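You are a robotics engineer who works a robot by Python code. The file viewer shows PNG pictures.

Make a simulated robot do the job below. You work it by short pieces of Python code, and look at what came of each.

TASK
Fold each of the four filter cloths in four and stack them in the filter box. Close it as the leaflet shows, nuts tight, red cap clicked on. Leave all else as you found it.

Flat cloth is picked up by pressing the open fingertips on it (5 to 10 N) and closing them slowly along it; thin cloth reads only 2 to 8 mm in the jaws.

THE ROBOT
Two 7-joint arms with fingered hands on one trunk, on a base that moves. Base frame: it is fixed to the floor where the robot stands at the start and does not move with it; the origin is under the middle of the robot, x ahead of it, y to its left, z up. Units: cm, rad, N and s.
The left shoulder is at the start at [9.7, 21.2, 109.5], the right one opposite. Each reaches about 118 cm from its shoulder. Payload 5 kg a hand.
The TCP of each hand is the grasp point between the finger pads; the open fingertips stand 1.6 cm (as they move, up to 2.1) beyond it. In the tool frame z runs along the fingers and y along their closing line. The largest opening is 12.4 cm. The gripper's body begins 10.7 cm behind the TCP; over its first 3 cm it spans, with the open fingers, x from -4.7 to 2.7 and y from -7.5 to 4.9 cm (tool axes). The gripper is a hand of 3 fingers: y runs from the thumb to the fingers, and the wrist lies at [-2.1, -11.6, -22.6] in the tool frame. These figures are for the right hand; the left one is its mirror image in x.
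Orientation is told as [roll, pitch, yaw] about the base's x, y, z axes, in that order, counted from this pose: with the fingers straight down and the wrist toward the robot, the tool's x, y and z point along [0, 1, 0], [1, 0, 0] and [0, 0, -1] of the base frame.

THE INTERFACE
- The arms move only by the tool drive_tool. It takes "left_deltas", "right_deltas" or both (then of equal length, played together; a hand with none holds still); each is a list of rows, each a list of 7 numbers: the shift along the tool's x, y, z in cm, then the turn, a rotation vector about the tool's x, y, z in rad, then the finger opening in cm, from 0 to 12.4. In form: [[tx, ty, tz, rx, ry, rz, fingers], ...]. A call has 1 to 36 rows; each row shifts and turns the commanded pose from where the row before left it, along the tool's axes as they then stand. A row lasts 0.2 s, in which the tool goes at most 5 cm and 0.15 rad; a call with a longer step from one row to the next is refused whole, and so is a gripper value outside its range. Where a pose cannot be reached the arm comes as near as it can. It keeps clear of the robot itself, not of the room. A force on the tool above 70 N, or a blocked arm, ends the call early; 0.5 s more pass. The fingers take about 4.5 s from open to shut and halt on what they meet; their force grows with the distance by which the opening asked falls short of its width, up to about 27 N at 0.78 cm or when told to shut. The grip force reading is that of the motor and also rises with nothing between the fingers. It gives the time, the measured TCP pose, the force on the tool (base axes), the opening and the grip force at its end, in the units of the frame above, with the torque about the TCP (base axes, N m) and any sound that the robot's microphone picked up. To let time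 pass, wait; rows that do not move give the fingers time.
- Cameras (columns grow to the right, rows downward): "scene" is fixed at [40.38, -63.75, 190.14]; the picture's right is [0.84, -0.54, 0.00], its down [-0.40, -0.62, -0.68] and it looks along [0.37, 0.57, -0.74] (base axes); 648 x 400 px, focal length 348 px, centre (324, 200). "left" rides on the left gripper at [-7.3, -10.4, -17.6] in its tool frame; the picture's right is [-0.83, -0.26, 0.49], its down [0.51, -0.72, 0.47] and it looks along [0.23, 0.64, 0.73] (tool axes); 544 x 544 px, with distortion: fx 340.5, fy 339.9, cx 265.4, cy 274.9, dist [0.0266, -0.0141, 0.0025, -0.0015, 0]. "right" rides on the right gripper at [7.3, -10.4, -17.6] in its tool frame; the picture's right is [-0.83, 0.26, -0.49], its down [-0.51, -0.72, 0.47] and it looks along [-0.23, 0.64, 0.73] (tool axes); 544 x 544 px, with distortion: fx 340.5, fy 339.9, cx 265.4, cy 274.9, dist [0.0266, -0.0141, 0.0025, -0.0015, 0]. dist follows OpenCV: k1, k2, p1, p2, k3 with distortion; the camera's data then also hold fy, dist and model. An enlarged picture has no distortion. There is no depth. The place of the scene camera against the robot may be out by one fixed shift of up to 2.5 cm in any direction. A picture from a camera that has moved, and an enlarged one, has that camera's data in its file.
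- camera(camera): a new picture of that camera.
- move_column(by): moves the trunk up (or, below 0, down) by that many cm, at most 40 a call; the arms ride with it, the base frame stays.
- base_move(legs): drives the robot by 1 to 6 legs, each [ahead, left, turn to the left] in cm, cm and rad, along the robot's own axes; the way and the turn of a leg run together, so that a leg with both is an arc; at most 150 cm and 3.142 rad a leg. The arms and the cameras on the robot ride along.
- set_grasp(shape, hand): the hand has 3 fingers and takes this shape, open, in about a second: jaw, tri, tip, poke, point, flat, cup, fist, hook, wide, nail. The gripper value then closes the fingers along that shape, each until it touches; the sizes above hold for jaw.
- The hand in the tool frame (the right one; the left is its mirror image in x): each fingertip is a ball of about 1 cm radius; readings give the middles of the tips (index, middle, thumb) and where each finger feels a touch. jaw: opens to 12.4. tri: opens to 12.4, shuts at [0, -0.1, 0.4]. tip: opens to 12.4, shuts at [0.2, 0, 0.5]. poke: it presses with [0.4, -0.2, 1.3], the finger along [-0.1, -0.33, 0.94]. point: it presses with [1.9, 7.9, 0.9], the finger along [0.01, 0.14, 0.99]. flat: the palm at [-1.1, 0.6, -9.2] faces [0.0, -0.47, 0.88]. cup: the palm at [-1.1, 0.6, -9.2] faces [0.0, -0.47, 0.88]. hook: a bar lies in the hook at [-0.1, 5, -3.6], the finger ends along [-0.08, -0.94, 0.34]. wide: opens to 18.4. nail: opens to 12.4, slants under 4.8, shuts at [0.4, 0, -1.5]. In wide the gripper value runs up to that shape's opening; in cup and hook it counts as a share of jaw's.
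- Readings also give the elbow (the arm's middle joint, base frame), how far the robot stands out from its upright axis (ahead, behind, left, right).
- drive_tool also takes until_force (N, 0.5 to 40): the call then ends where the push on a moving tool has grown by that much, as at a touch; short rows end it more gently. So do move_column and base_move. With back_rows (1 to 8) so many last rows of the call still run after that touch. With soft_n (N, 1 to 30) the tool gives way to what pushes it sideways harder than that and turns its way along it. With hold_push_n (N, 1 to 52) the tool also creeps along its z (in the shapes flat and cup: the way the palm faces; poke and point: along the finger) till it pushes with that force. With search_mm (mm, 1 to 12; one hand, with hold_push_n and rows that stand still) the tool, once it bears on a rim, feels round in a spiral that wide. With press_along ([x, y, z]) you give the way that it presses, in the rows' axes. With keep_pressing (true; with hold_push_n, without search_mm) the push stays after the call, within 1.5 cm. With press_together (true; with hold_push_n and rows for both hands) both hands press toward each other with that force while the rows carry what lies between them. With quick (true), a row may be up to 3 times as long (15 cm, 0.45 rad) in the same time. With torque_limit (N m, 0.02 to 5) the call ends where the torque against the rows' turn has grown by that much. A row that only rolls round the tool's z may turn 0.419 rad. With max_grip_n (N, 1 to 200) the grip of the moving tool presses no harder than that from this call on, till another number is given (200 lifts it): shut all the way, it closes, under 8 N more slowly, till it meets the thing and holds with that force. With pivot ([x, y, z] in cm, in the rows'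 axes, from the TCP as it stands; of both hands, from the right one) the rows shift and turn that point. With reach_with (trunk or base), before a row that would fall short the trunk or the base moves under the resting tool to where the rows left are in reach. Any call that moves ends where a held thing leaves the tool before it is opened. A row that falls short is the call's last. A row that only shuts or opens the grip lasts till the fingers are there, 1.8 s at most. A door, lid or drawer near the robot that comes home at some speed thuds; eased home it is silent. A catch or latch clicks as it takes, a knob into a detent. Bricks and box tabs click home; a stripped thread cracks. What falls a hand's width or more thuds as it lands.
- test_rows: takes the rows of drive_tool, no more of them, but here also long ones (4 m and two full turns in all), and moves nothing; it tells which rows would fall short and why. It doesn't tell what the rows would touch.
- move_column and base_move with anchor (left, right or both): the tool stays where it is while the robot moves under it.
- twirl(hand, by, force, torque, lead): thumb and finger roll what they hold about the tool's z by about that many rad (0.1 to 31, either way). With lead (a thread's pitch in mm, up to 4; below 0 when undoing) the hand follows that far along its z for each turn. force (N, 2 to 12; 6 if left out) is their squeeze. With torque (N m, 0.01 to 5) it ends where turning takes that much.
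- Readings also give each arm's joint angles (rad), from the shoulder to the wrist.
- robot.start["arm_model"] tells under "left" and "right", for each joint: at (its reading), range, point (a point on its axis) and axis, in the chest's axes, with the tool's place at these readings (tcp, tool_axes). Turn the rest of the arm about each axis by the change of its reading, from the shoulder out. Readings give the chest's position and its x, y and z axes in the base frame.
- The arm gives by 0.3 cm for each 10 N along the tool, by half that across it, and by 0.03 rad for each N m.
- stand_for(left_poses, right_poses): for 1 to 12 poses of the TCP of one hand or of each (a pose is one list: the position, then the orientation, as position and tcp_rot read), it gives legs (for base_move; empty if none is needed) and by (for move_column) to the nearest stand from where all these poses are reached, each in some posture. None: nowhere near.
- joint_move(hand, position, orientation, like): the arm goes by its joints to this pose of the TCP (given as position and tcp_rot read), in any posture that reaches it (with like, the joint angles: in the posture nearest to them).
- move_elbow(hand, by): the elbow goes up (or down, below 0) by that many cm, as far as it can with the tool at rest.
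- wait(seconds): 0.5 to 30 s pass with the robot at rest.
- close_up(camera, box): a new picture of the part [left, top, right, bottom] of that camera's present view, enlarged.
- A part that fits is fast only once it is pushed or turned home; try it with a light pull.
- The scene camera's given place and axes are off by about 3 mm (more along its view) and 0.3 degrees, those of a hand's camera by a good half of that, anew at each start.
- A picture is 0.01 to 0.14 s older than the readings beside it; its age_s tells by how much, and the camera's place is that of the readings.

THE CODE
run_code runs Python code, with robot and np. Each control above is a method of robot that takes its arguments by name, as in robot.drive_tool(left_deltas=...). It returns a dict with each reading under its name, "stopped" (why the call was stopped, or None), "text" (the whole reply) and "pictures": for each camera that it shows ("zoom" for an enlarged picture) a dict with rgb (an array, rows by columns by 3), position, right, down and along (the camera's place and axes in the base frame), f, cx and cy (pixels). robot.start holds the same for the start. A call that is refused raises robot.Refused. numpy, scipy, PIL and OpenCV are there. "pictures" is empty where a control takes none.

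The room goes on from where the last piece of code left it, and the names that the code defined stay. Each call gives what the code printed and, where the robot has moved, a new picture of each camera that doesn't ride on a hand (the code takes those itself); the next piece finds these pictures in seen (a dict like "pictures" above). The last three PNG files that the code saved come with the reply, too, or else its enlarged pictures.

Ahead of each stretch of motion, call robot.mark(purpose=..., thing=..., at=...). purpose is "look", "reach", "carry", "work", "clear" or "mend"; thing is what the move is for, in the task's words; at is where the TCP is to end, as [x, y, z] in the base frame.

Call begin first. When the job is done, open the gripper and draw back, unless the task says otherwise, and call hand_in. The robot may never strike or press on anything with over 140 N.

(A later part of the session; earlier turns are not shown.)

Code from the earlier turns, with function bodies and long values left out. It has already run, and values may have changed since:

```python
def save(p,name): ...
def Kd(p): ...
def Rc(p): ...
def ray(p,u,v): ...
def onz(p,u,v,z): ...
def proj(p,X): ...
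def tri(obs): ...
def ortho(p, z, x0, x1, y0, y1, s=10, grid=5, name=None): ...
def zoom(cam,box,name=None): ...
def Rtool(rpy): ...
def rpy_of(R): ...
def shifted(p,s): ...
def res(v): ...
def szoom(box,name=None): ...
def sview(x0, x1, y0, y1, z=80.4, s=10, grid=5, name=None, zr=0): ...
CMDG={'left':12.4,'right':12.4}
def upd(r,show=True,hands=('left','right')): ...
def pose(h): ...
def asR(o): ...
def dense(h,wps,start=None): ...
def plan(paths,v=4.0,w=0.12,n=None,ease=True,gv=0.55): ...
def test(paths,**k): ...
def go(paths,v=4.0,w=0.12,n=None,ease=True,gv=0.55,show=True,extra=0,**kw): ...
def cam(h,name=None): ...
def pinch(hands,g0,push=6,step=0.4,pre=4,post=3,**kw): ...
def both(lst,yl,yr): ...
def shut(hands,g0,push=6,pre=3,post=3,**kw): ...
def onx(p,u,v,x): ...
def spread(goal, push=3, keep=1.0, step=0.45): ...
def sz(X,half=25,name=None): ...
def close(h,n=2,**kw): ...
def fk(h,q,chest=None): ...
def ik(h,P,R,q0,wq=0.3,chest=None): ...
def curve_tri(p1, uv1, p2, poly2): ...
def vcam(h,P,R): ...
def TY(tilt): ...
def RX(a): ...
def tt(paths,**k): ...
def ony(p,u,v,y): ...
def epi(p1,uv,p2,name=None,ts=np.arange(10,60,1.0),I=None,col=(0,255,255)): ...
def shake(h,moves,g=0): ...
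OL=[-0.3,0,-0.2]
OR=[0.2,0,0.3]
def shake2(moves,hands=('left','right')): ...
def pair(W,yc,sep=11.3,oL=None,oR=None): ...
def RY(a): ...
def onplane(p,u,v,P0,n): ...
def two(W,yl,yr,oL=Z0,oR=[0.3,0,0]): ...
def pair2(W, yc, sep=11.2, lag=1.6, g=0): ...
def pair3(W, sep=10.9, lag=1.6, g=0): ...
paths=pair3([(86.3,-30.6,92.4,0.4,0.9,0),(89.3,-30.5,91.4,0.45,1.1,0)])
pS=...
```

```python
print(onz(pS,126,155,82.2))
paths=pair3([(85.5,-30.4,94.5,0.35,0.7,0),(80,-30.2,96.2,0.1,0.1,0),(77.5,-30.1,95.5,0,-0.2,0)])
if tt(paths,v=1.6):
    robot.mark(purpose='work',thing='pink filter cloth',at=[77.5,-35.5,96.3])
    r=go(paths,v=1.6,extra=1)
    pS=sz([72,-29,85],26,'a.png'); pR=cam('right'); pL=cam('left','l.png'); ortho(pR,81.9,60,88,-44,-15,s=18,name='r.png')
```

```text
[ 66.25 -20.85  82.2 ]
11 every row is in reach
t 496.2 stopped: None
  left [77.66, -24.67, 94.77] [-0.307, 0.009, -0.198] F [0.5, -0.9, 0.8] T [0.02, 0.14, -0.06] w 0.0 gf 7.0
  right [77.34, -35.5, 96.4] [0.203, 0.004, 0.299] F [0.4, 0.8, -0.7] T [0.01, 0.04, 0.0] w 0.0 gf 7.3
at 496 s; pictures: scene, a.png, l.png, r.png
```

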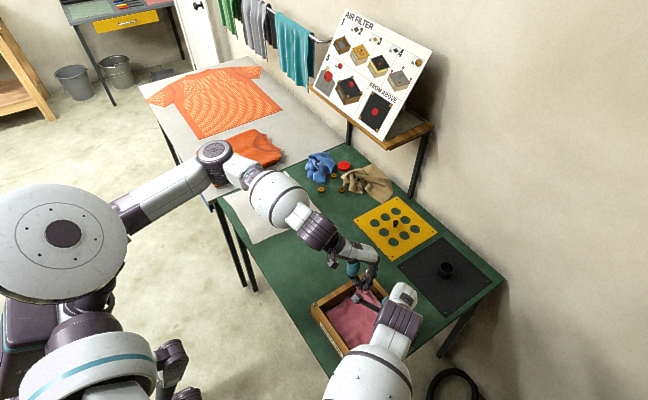

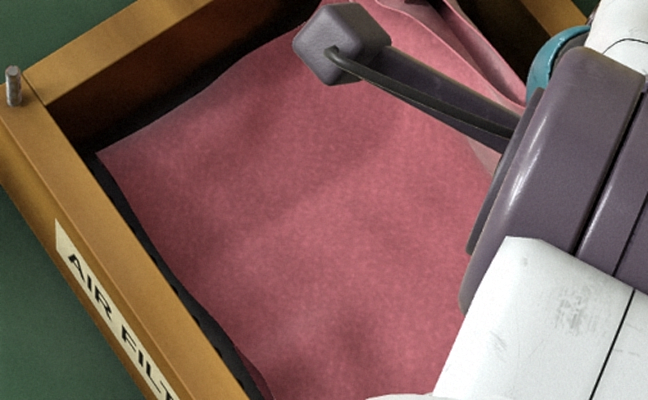

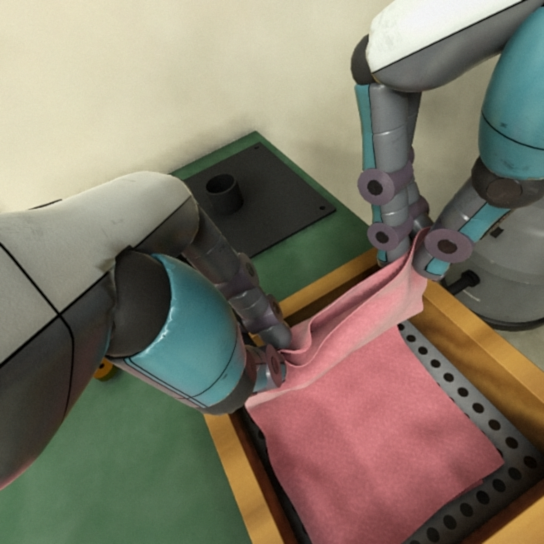

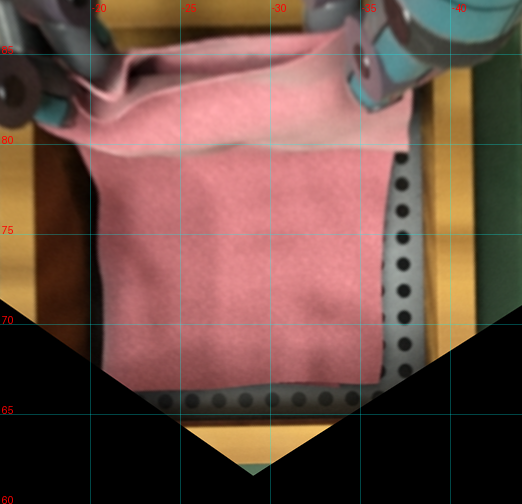

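```python
zoom('left',[400,410,530,540],'l.png'); zoom('right',[40,400,184,544],'r.png'); sz([68,-32,82],12,'a.png');0
```

```text
at 496 s; pictures: l.png, r.png, a.png
```

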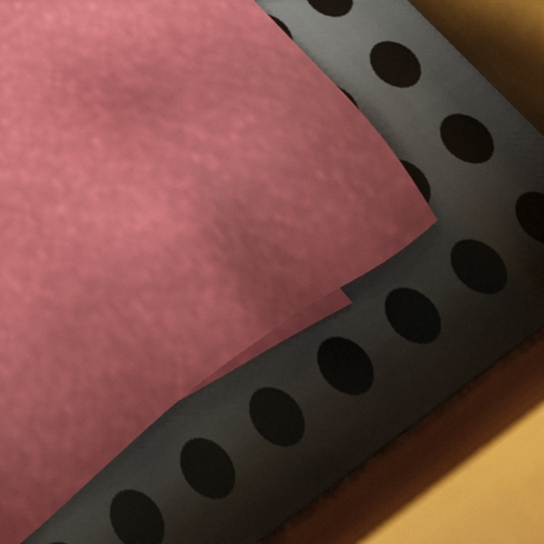

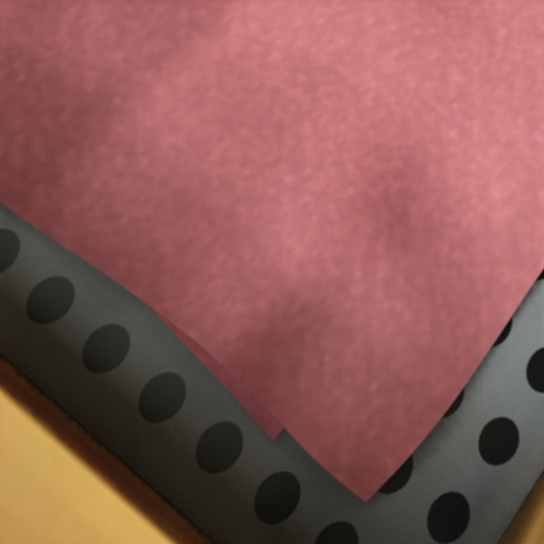

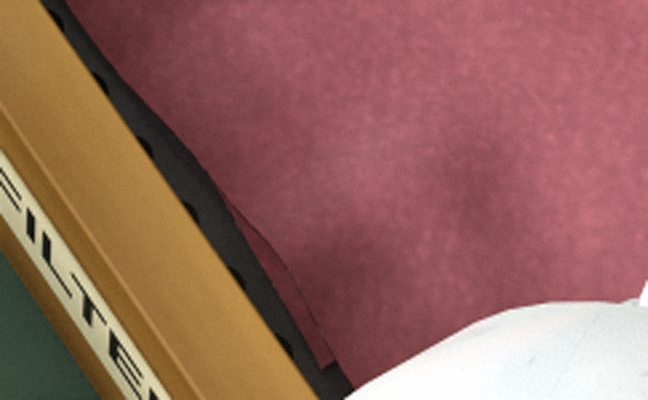

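```python
paths=pair3([(74.8,-29.8,93.3,-0.1,-0.5,0),(72.2,-29.4,90,-0.2,-0.8,0),(69.9,-29.2,86.3,-0.25,-1.1,0)])
if tt(paths,v=1.4):
    robot.mark(purpose='work',thing='pink filter cloth',at=[69.2,-34.7,86.7])
    r=go(paths,v=1.4,extra=1)
    pS=sz([74,-29,85],26,'a.png'); pR=cam('right','r.png'); pL=cam('left','l.png')
```

```text
11 every row is in reach
t 499.0 stopped: None
  left [70.67, -23.75, 85.96] [-0.248, -0.25, -0.208] F [0.5, -0.7, 0.5] T [-0.04, 0.16, -0.11] w 0.0 gf 6.7
  right [69.2, -34.68, 86.55] [0.125, -0.237, 0.305] F [0.6, 0.8, -0.4] T [0.05, 0.04, 0.02] w 0.0 gf 7.1
at 499 s; pictures: scene, a.png, r.png, l.png
```

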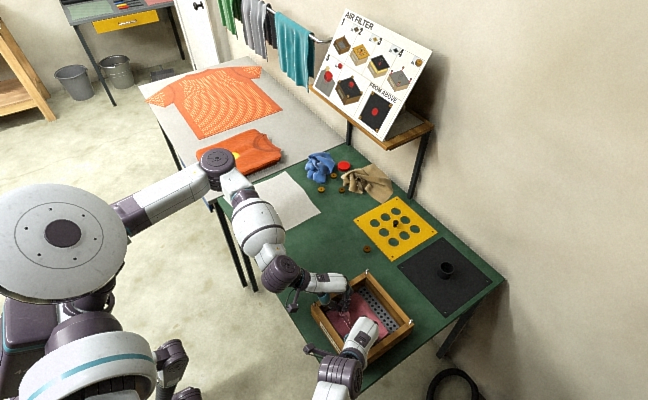

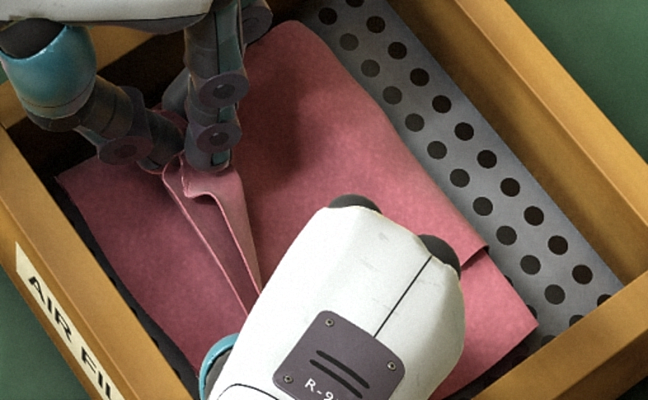

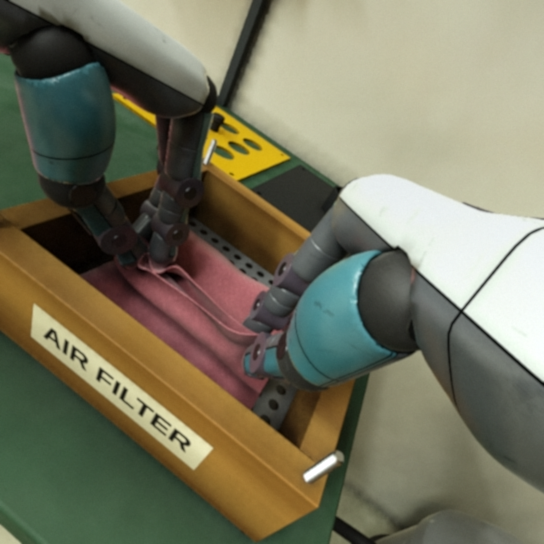

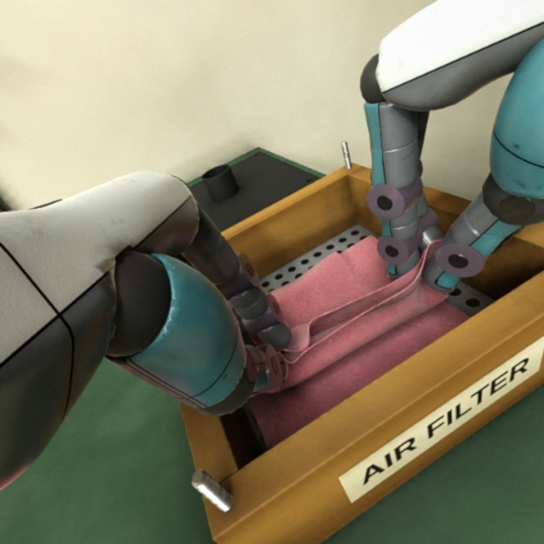

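```python
for z in (82.3,83): print([onz(pS,u,v,z).round(1) for u,v in [(300,22),(400,140),(486,247),(537,325),(57,177)]])
print(tri([(pS,486,247),(pL,338,250)]),tri([(pS,537,325),(pL,370,235)]))
zoom('left',[240,200,480,440],'l.png');zoom('right',[70,210,300,440],'r.png');0
```

```text
[array([ 78.9, -20.8,  82.3]), array([ 79.2, -27.6,  82.3]), array([ 79.3, -33.2,  82.3]), array([ 78.9, -36.9,  82.3]), array([ 66. , -21. ,  82.3])]
[array([ 78.6, -21.1,  83. ]), array([ 78.9, -27.8,  83. ]), array([ 79. , -33.4,  83. ]), array([ 78.7, -37. ,  83. ]), array([ 65.8, -21.3,  83. ])]
(array([ 78.76, -33.59,  83.42]), [0.11, 0.11]) (array([ 78.66, -37.04,  83.09]), [0.01, 0.01])
at 499 s; pictures: l.png, r.png
```

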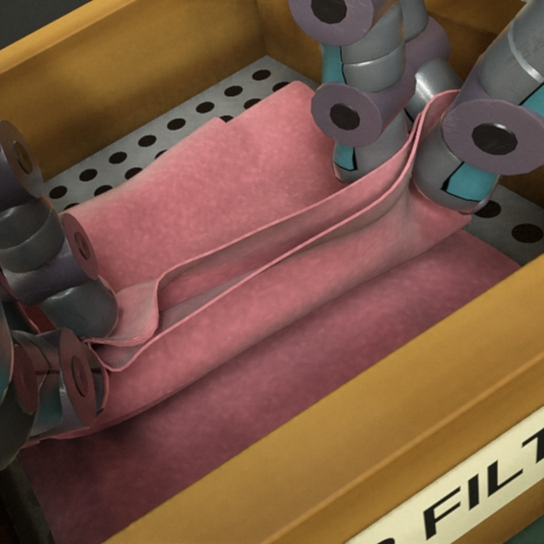

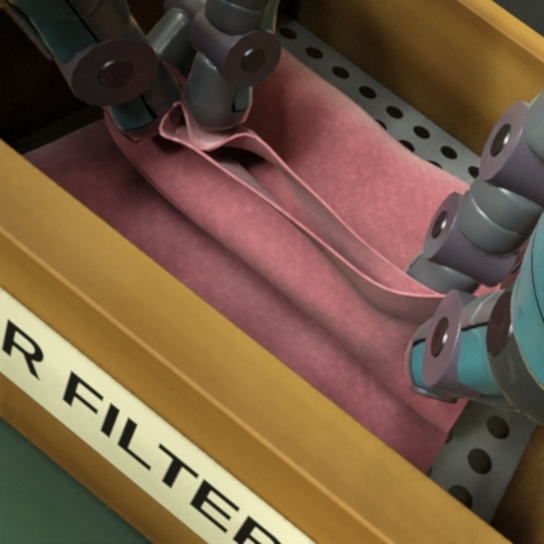

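```python
paths=pair3([(72.3,-29.4,90.5,-0.2,-0.8,0),(76.5,-29.7,93.8,-0.05,-0.3,0),(80.5,-29.9,94.7,0.1,0,0),(82,-29.9,93.9,0.1,0.1,0),(80.5,-29.9,93.5,0,0,0),(77,-29.7,92.9,-0.1,-0.4,0),(73.3,-29.4,90.2,-0.25,-0.8,0),(70,-29.2,86.6,-0.35,-1.1,0)])
if tt(paths,v=1.7):
    robot.mark(purpose='mend',thing='pink filter cloth',at=[69.3,-34.7,87])
    r=go(paths,v=1.7,extra=1)
    pS=sz([74,-29,85],26,'a.png'); pR=zoom('right',[70,210,300,440],'r.png'); pL=zoom('left',[240,200,480,440],'l.png')
```

```text
21 every row is in reach
t 503.9 stopped: None
  left [70.67, -23.76, 86.28] [-0.229, -0.344, -0.211] F [0.4, -0.8, 0.5] T [-0.02, 0.14, -0.11] w 0.0 gf 6.5
  right [69.29, -34.65, 86.96] [0.094, -0.333, 0.319] F [0.5, 0.9, -0.5] T [0.04, 0.01, 0.01] w 0.0 gf 6.9
at 504 s; pictures: scene, a.png, r.png, l.png
```

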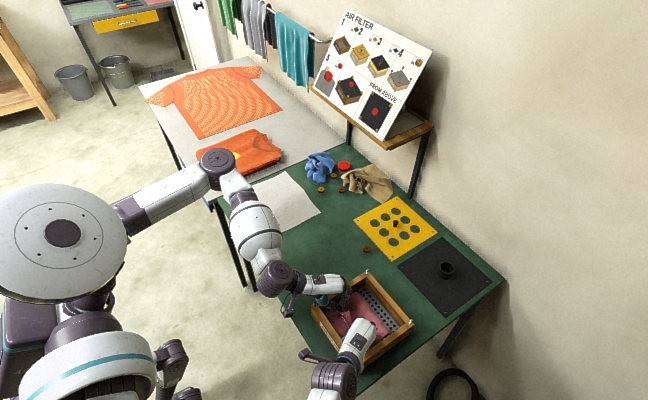

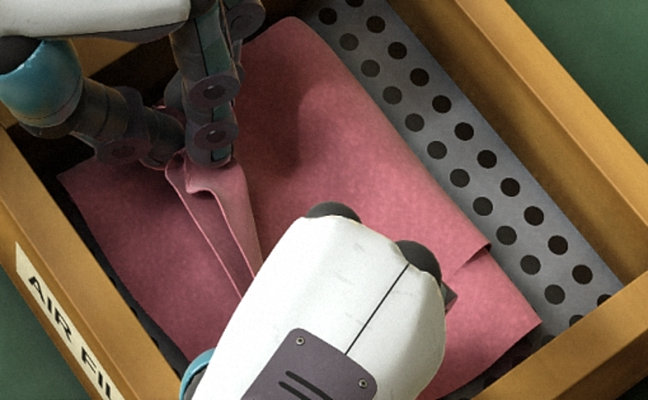

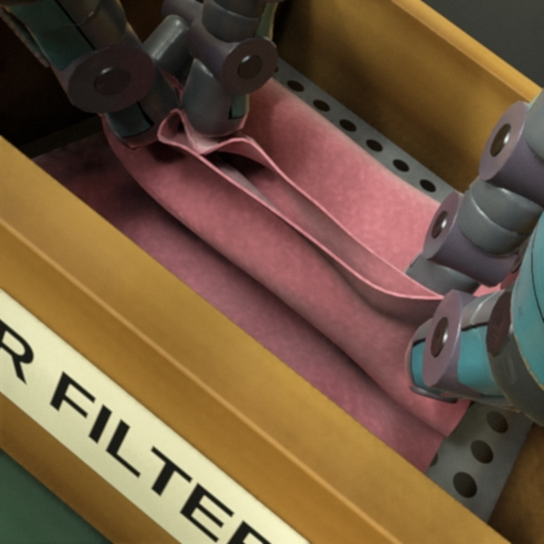

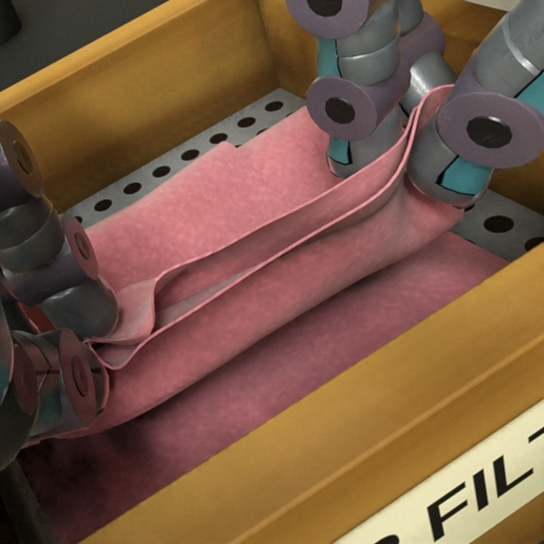

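```python
paths=pair3([(73.3,-29.3,88.6,-0.4,-1.0,0),(72,-29.2,86.9,-0.42,-1.1,0)])
if tt(paths,v=1.2):
    robot.mark(purpose='work',thing='pink filter cloth',at=[71.3,-34.7,87.3])
    r=go(paths,v=1.2,extra=1)
    pS=sz([74,-29,85],26,'a.png'); pR=zoom('right',[70,210,300,440],'r.png'); pL=zoom('left',[240,200,480,440],'l.png')
```

```text
7 every row is in reach
t 505.7 stopped: None
  left [72.76, -23.68, 86.46] [-0.208, -0.408, -0.222] F [0.5, -1.0, 0.7] T [-0.04, 0.16, -0.13] w 0.0 gf 6.9
  right [71.41, -34.63, 87.34] [0.063, -0.403, 0.332] F [0.7, 1.3, -0.2] T [0.0, 0.07, 0.0] w 0.0 gf 6.7
at 506 s; pictures: scene, a.png, r.png, l.png
```

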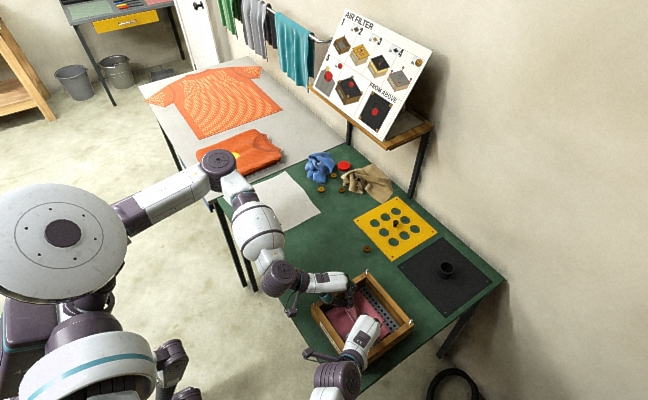

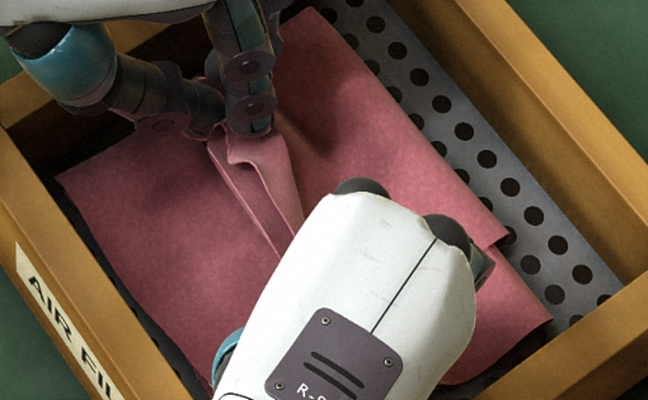

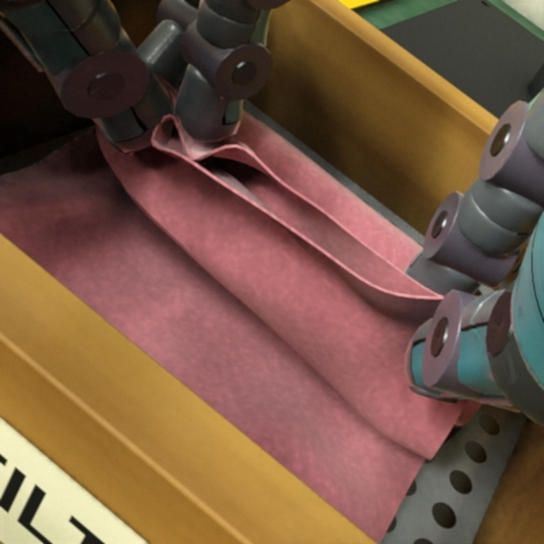

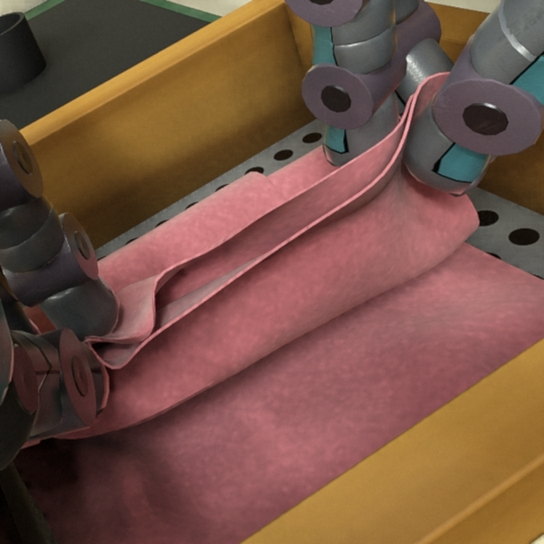

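```python
paths=pair3([(70.9,-29.2,86.3,-0.35,-1.1,0)])
robot.mark(purpose='work',thing='pink filter cloth',at=[70.2,-34.7,86.7])
r=go(paths,v=1.2,show=False)
robot.mark(purpose='clear',thing='pink filter cloth',at=[68,-37,99])
r=robot.drive_tool(left_deltas=[[0,0,0,0,0,0,2.0]],right_deltas=[[0,0,0,0,0,0,2.0]]);upd(r);CMDG.update(left=2.0,right=2.0)
a=pair3([(69.9,-29.2,88.0,-0.3,-1.1,0)],g=2.6)
paths={'left':a['left']+[([69,-22.5,93],RY(-0.25)@Rtool(OL),3.2),([68,-18,100],RY(-0.1)@Rtool([-0.2,0,-0.1]),4)],
       'right':a['right']+[([67.5,-35.5,93],RY(-0.25)@Rtool(OR),3.2),([64,-38,100],RY(-0.2)@Rtool([0.3,0,0.2]),4)]}
if tt(paths,v=2.2):
    r=go(paths,v=2.2)
    pS=sz([74,-29,85],26,'a.png'); pR=cam('right','r.png'); pL=cam('left','l.png')
```

```text
t 507.7 stopped: None
  left [71.6, -23.78, 85.98] [-0.227, -0.342, -0.215] F [0.9, 0.3, 0.3] T [-0.01, 0.16, -0.12] w 1.86 gf 0.0
  right [70.14, -34.63, 86.67] [0.094, -0.34, 0.319] F [0.3, -0.6, 0.1] T [0.06, 0.07, 0.07] w 2.01 gf 0.1
   | left_mean force: [0.95, -0.27, 0.38]
   | right_mean force: [0.46, -0.16, 0.0]
10 every row is in reach
t 510.3 stopped: None
  left [67.88, -17.98, 100.01] [-0.192, -0.107, -0.098] F [1.4, 0.0, 0.6] T [0.02, 0.24, -0.1] w 3.84 gf 0.0
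  right [63.96, -38.04, 99.99] [0.262, -0.195, 0.201] F [0.0, -0.6, -0.4] T [0.1, -0.01, 0.03] w 3.91 gf 0.1
at 510 s; pictures: scene, a.png, r.png, l.png
```

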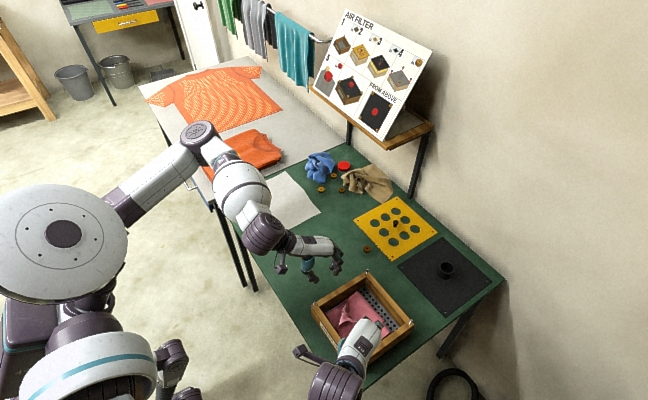

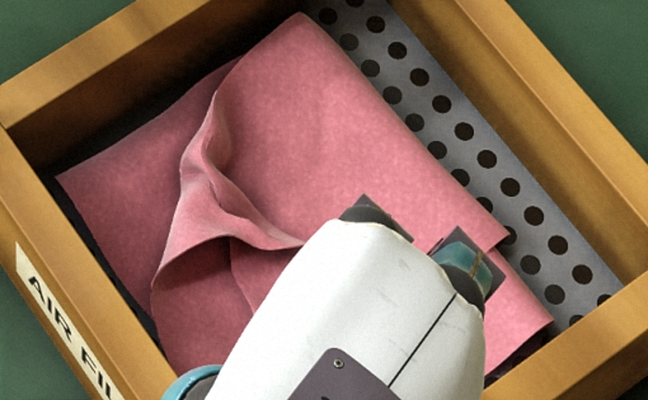

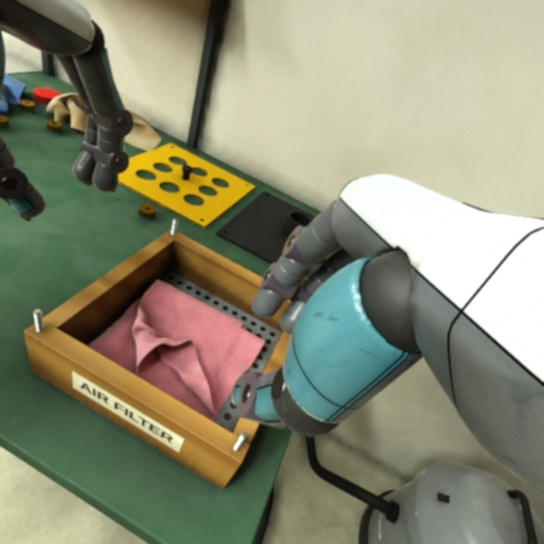

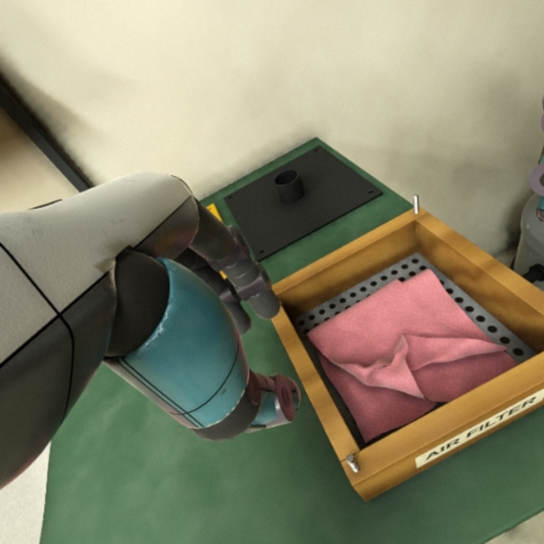

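```python
pR=zoom('right',[80,260,280,440],'r.png'); pL=zoom('left',[295,255,535,460],'l.png'); pS=sz([71,-26,84],16,'a.png')
```

```text
at 510 s; pictures: r.png, l.png, a.png
```

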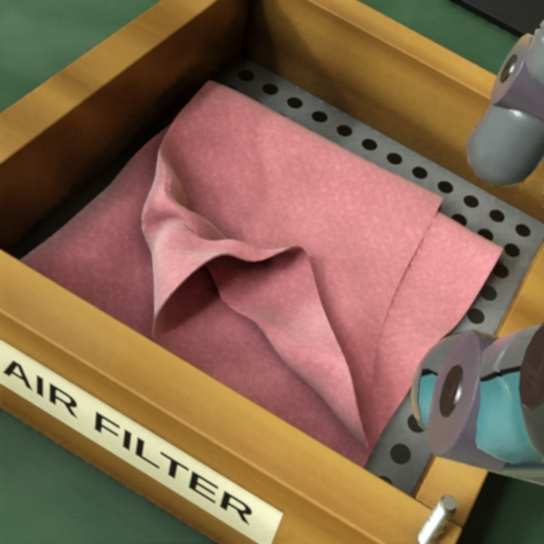

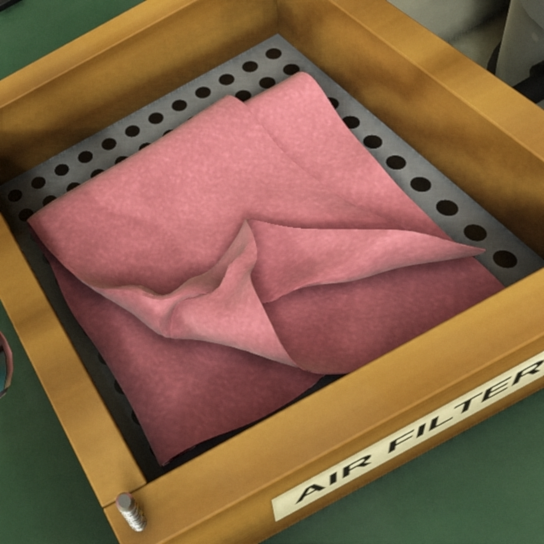

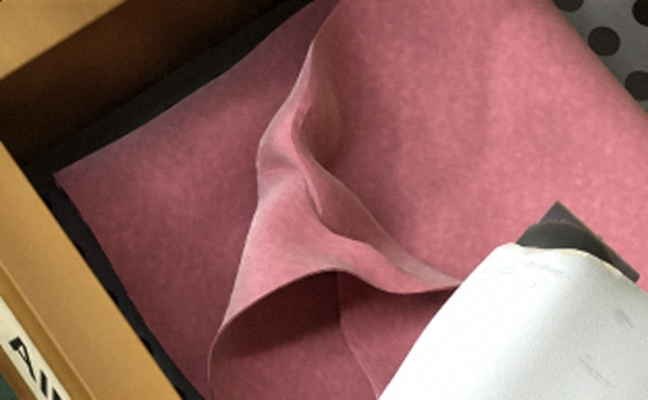

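```python
print('apex',tri([(pR,300,247),(pL,247,219)]))
print('kink',tri([(pR,145,222),(pL,170,336),(pS,258,165)]))
print('A down',tri([(pR,155,335),(pL,300,368)]))
print('B corner',tri([(pR,368,450),(pL,483,250)]))
print('hem in',curve_tri(pR,(222,298),pL,[(265,303),(320,287),(400,268)]))
pe=[(247,219),(254,240),(256,262),(252,280),(265,310),(285,345),(300,368)]
for uv in [(280,252),(255,260),(230,254),(205,264),(180,287),(162,312)]: print(uv,curve_tri(pR,uv,pL,pe),curve_tri(pR,uv,pS,[(460,286),(430,292),(390,291),(340,271),(290,282),(250,305),(215,335),(208,380)]))
print('crease',tri([(pS,298,145),(pL,163,297),(pR,168,195)]),tri([(pS,312,50),(pL,80,280),(pR,160,150)]))
ortho(pL,84,60,86,-42,-17,s=22,name='l.png');ortho(pR,84,60,86,-42,-17,s=22,name='r.png');ortho(pS,84,60,86,-42,-17,s=22,name='a.png');0
```

```text
apex (array([ 72.86, -29.69,  83.9 ]), [0.07, 0.07])
kink (array([ 70.17, -23.93,  83.42]), [0.26, 0.29, 0.12])
A down (array([ 66.32, -27.57,  83.77]), [0.14, 0.14])
B corner (array([ 67.07, -36.52,  83.53]), [0.08, 0.08])
hem in (array([ 67.5, -29.4,  86.6]), 0.0, array([320., 287.]))
(280, 252) (array([ 71.9, -29.3,  84.4]), 0.01, array([251., 231.])) (array([ 70.9, -29.7,  85.8]), 0.0, array([418., 292.]))
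(255, 260) (array([ 70.9, -28.8,  84.6]), 0.0, array([255., 253.])) (array([ 70.5, -29. ,  85.1]), 0.0, array([384., 288.]))
(230, 254) (array([ 69.9, -28.2,  85.6]), 0.0, array([255., 266.])) (array([ 63.2, -31.6,  95.9]), 0.0, array([212., 354.]))
(205, 264) (array([ 69. , -27.7,  85.4]), 0.0, array([256., 290.])) (array([ 68.2, -28.1,  86.7]), 0.0, array([292., 282.]))
(180, 287) (array([ 67.9, -27.5,  85.1]), 0.01, array([270., 319.])) (array([ 67.1, -27.9,  86.4]), 0.01, array([250., 305.]))
(162, 312) (array([ 67. , -27.4,  84.5]), 0.01, array([284., 344.])) (array([ 70.9, -24.9,  77.1]), 0.0, array([290., 282.]))
crease (array([ 71.02, -24.44,  84.79]), [0.21, 0.12, 0.2]) (array([ 73.68, -21.9 ,  83.56]), [0.6, 0.52, 0.1])
at 510 s; pictures: l.png, r.png, a.png
```

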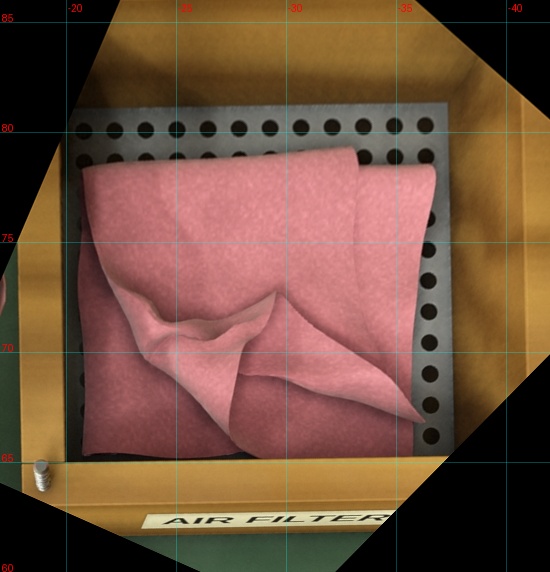

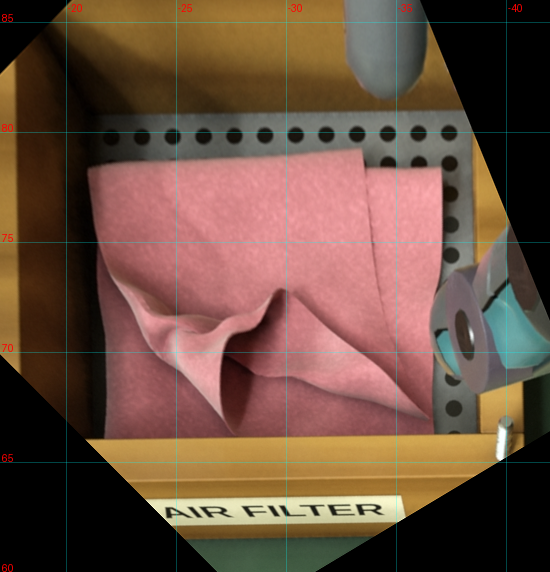

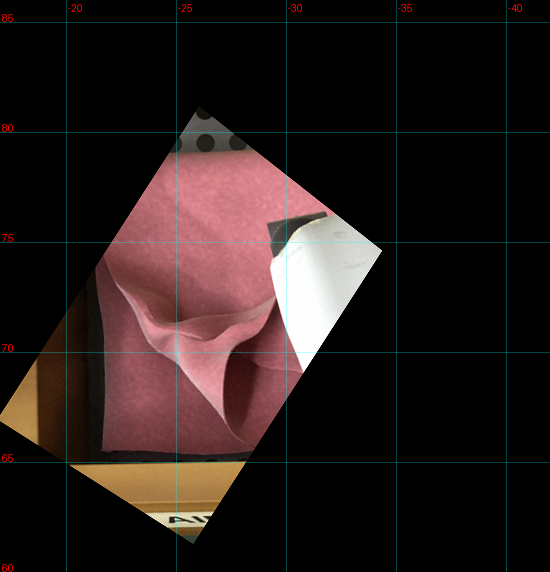

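```python
o=[0.1,0.08,-0.4]
paths={'right':[([68,-33.5,96],[0.2,-0.05,-0.05],1.5),([71.9,-28.8,90],o,0),([71.9,-28.7,86],o,0)],
       'left':[([68,-10,103],[-0.25,-0.1,0],4.5),([69,-1,104],[-0.3,-0.1,0],5.5),([69.5,3,104],[-0.3,-0.1,0],5.5)]}
if tt(paths,v=3):
    robot.mark(purpose='mend',thing='pink filter cloth',at=[71.9,-28.7,84.5])
    r=go(paths,v=3)
    r=robot.drive_tool(right_deltas=[[0,0,0,0,0,0,0]]*5,hold_push_n=2.5);upd(r,hands=('right',))
    pS=sz([71,-26,84],22,'a.png'); pR=zoom('right',[100,230,330,460],'r.png')
```

```text
11 every row is in reach
t 512.9 stopped: None
  right [71.92, -28.73, 85.9] [0.096, 0.082, -0.4] F [0.2, 0.0, -0.4] T [-0.02, 0.04, 0.0] w 0.0 gf 2.6
  left [69.5, 2.91, 103.97] [-0.302, -0.098, 0.007] F [0.9, -0.1, 0.4] T [0.04, 0.17, -0.07] w 5.36 gf 0.0
t 514.3 stopped: None
  right [71.88, -28.73, 85.4] [0.095, 0.08, -0.4] F [0.0, -0.2, 0.0] T [0.0, 0.02, -0.01] w 0.0 gf 3.0
   | left_mean force: [0.84, 0.04, 0.34]
   | right_mean force: [0.13, -0.28, -0.15]
at 514 s; pictures: scene, a.png, r.png
```

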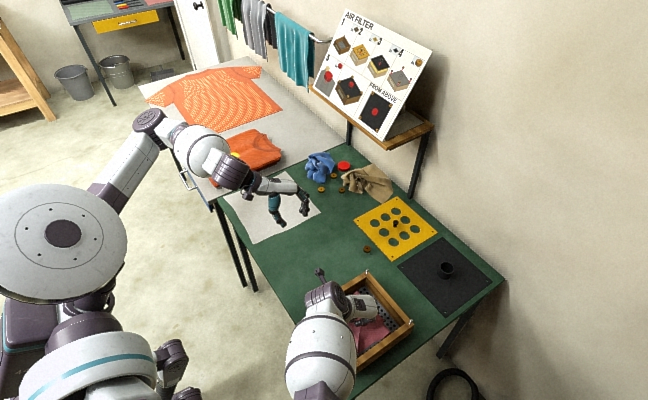

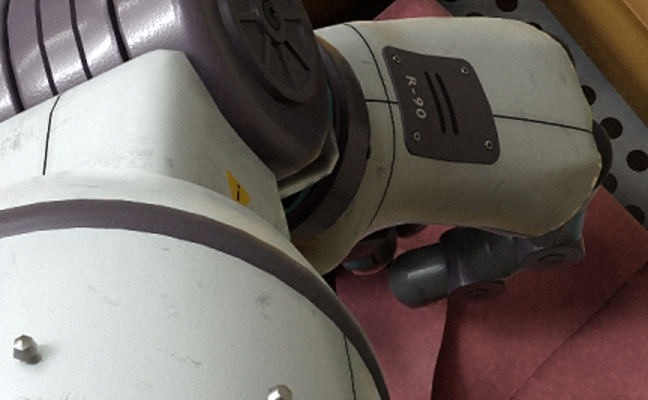

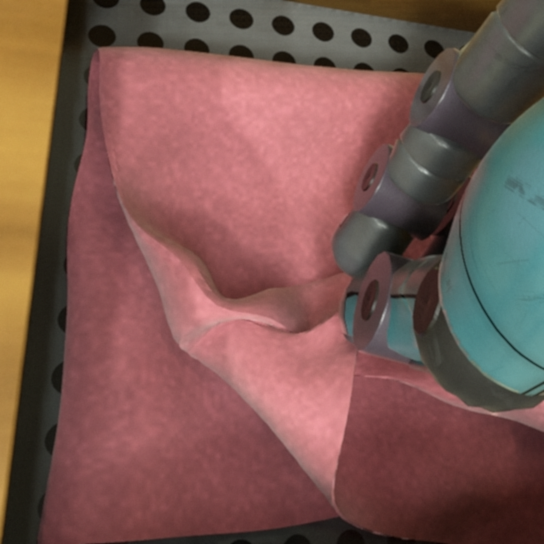

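```python
robot.mark(purpose='mend',thing='pink filter cloth',at=[68.6,-23.4,84.3])
r=robot.drive_tool(right_deltas=[[0,0,0.3,0,0,0,0],[0,0,0.3,0,0,0,0]]+[[0,0,0,0,0,0,0]]*3,hold_push_n=2.0);upd(r,hands=('right',))
P,R=pose('right')
d=np.array([68.6,-23.4,P[2]])-P
rows=[[*(R.T@d/9),0,0,0,0]]*9
r=robot.drive_tool(right_deltas=[list(map(float,x)) for x in rows],hold_push_n=2.0);upd(r,hands=('right',))
pS=sz([71,-26,84],22,'a.png'); pR=zoom('right',[130,230,400,500],'r.png')
```

```text
t 515.7 stopped: None
  right [71.91, -28.49, 84.38] [0.095, 0.082, -0.4] F [0.0, -0.2, -0.5] T [0.03, -0.02, 0.01] w 0.0 gf 7.0
   | left_mean force: [0.83, 0.0, 0.34]
   | right_mean force: [0.09, -0.11, -0.23]
t 517.9 stopped: None
  right [68.45, -23.4, 83.7] [0.096, 0.081, -0.4] F [0.2, -0.3, 0.3] T [-0.01, 0.02, -0.01] w 0.0 gf 6.9
at 518 s; pictures: scene, a.png, r.png
```

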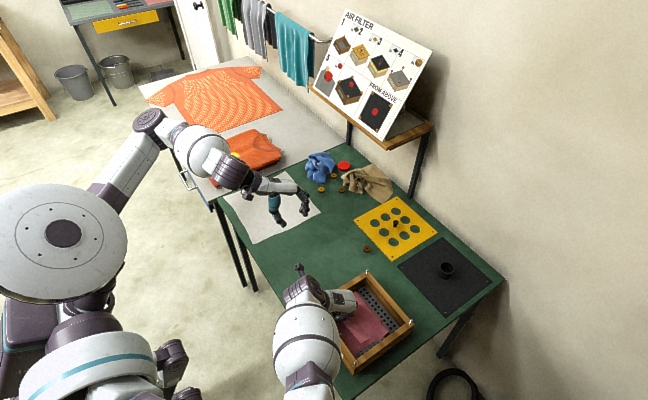

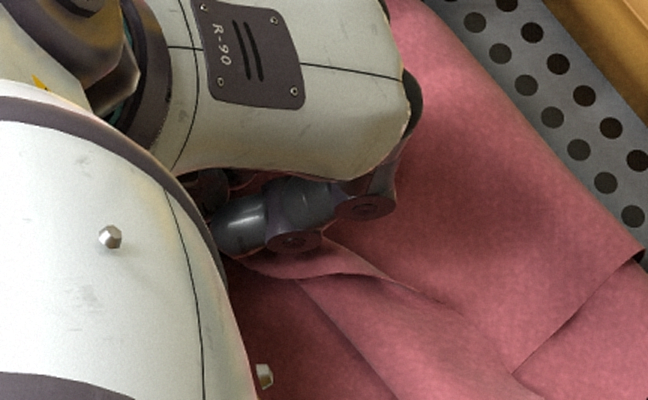

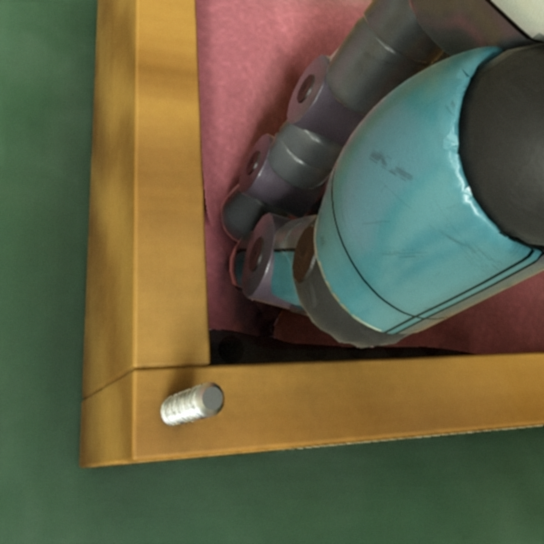

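```python
robot.mark(purpose='clear',thing='pink filter cloth',at=[70,-33,97])
paths={'right':[([68.6,-23.6,88],[0.1,0.08,-0.4],0),([69,-27,93],[0.2,0.05,-0.3],1.0),([71,-36,97],[0.3,0,-0.1],2.5)]}
r=go(paths,v=2.5)
pS=sz([73,-28,84],22,'a.png'); pR=cam('right','r.png'); ortho(pR,83.3,60,86,-42,-17,s=22,name='l.png');0
```

```text
t 520.4 stopped: None
  right [71.04, -35.92, 96.98] [0.3, 0.004, -0.099] F [0.4, -0.4, -0.3] T [0.05, 0.07, 0.04] w 2.51 gf 0.0
at 520 s; pictures: scene, a.png, r.png, l.png
```

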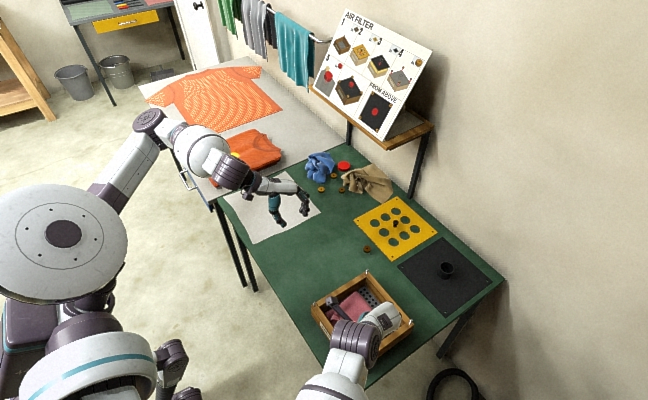

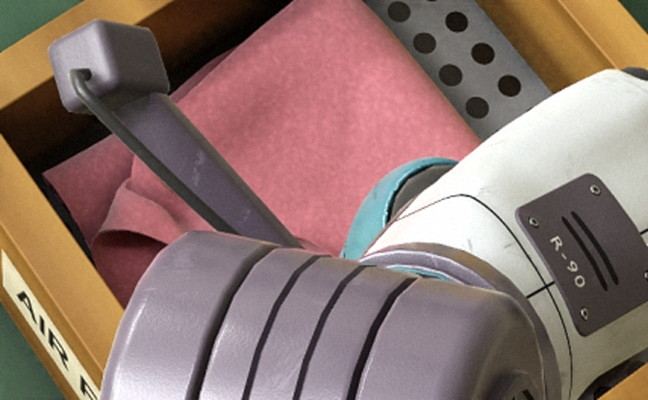

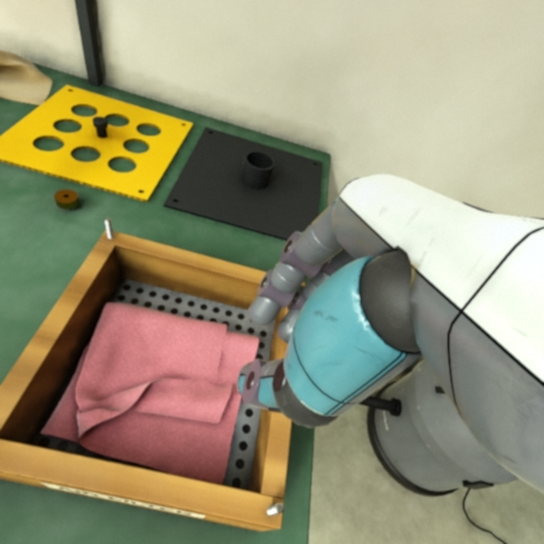

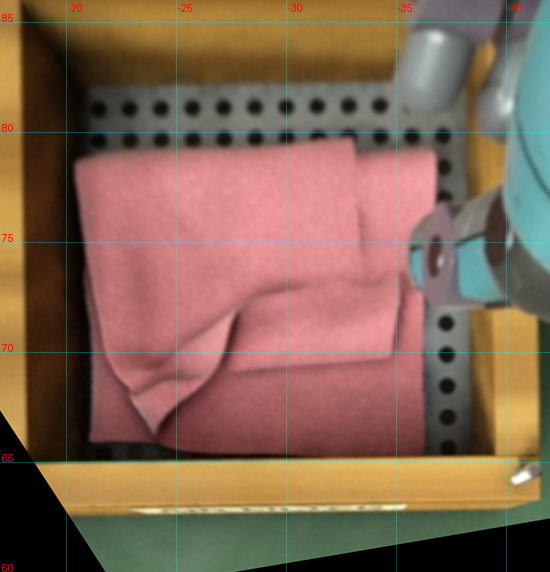

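```python
pR=zoom('right',[40,290,270,500],'r.png'); ortho(pR,83.3,62,82,-39,-19,s=27,name='l.png');0
```

```text
at 520 s; pictures: r.png, l.png
```

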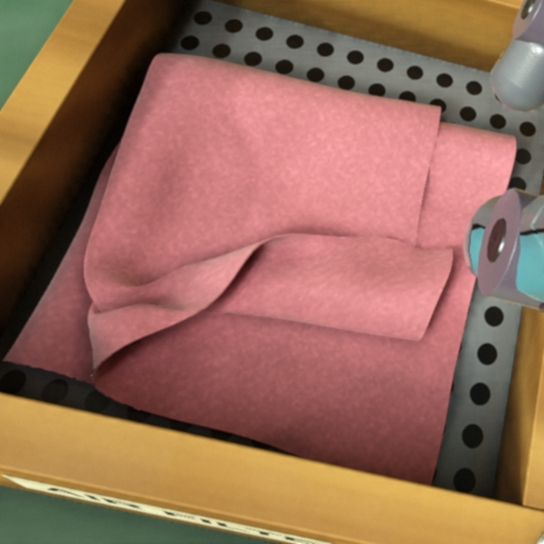

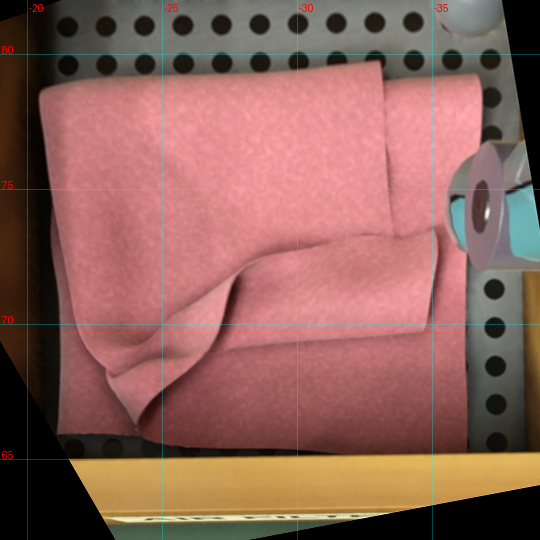

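```python
o=[0.0,0.45,0.0]
paths={'right':[([72.3,-32,90],[0.1,0.3,0],0),([72.1,-30.4,86],o,0),([71.9,-30.3,84.25],o,0)]}
p2={'right':[([69.5,-30.1,84.1],o,0),([67.0,-29.9,84.0],o,0)]}
if tt(paths,v=2.2):
    robot.mark(purpose='mend',thing='pink filter cloth',at=[67,-29.9,84])
    r=go(paths,v=2.2)
    r=go(p2,v=0.8)
    pS=sz([70,-30,84],22,'a.png'); pR=zoom('right',[130,230,400,500],'r.png')
```

```text
9 every row is in reach
t 522.7 stopped: None
  right [71.91, -30.32, 84.19] [0.0, 0.449, 0.002] F [0.3, 0.1, -0.3] T [-0.04, 0.08, -0.02] w 0.0 gf 3.1
t 524.7 stopped: None
  right [67.1, -29.92, 84.04] [0.0, 0.447, 0.002] F [0.2, 0.1, -0.4] T [-0.03, 0.08, -0.01] w 0.0 gf 3.0
at 525 s; pictures: scene, a.png, r.png
```

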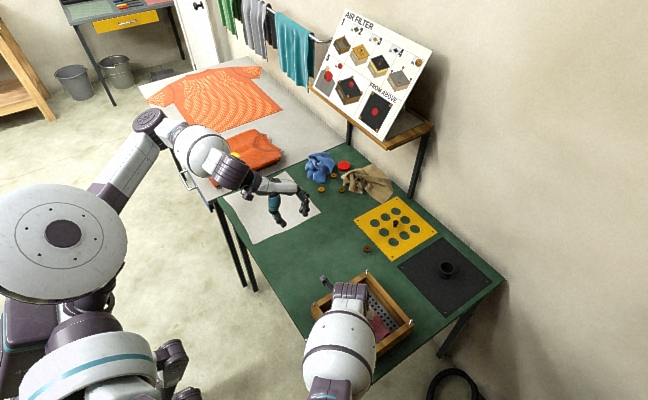

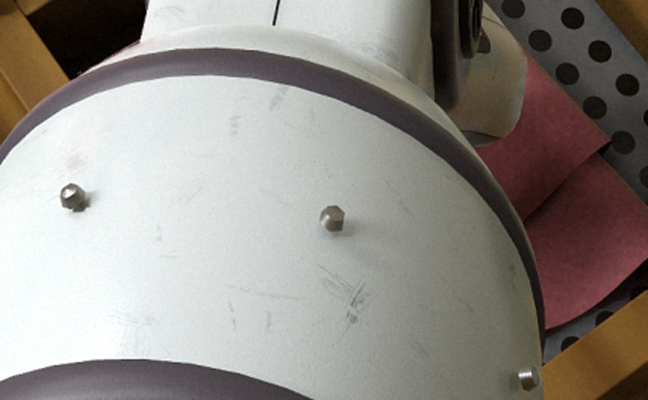

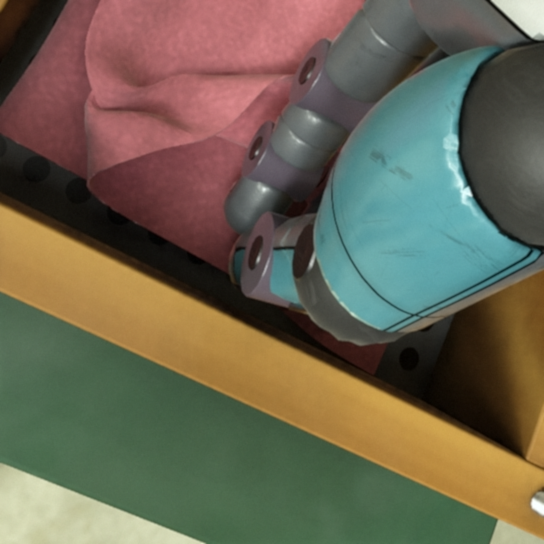

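```python
paths={'right':[([68,-30,87.5],o,0),([72.3,-31.5,89],[0.05,0.35,0],0)]}
robot.mark(purpose='mend',thing='pink filter cloth',at=[72.3,-31.5,89])
r=go(paths,v=2.2)
pR=zoom('right',[60,250,354,544],'r.png'); ortho(pR,83.1,62,82,-39,-19,s=27,name='l.png');0
```

```text
t 526.4 stopped: None
  right [72.28, -31.5, 88.97] [0.054, 0.352, -0.002] F [0.3, 0.3, 0.1] T [-0.09, 0.07, -0.03] w 0.0 gf 3.0
at 526 s; pictures: scene, r.png, l.png
```

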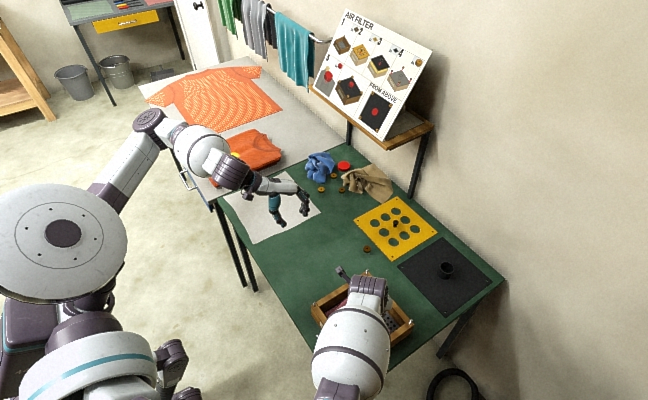

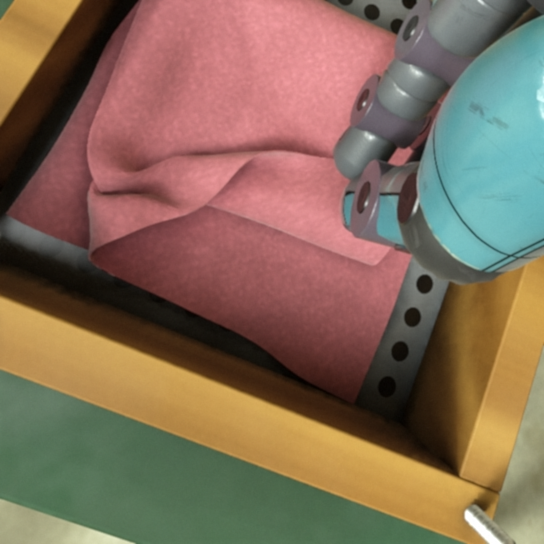

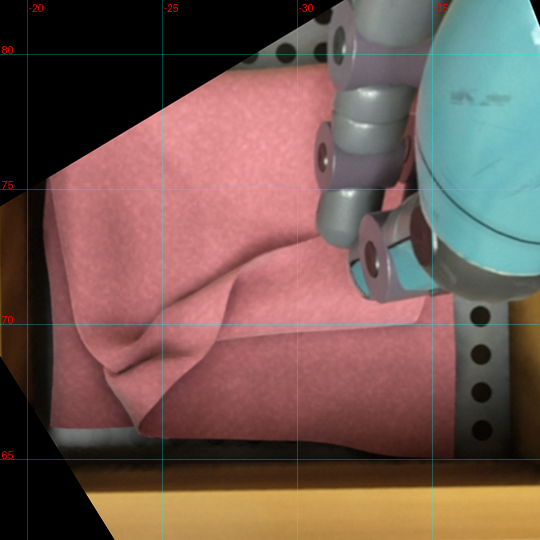

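```python
robot.mark(purpose='mend',thing='pink filter cloth',at=[67,-30.4,83.5])
r=go({'right':[([72.1,-30.9,84.3],o,0)]},v=1.8)
P,R=pose('right')
r=robot.drive_tool(right_deltas=[[*map(float,R.T@[0,0,-0.2]),0,0,0,0]]*7,until_force=1.5);upd(r,hands=('right',))
```

```text
t 527.9 stopped: None
  right [72.09, -30.91, 84.25] [-0.004, 0.449, -0.004] F [0.4, 0.1, 0.0] T [-0.05, 0.08, -0.03] w 0.0 gf 2.8
t 530.1 stopped: stopped in row 7 (right hand): the force on the tool changed by as much as was asked; the commanded pose now lies on the row's line, as far along as the tool got
  right [72.07, -30.87, 83.04] [-0.004, 0.449, -0.004] F [0.1, -0.1, 0.6] T [-0.03, 0.03, -0.02] w 0.0 gf 7.3
at 530 s; pictures: scene
```

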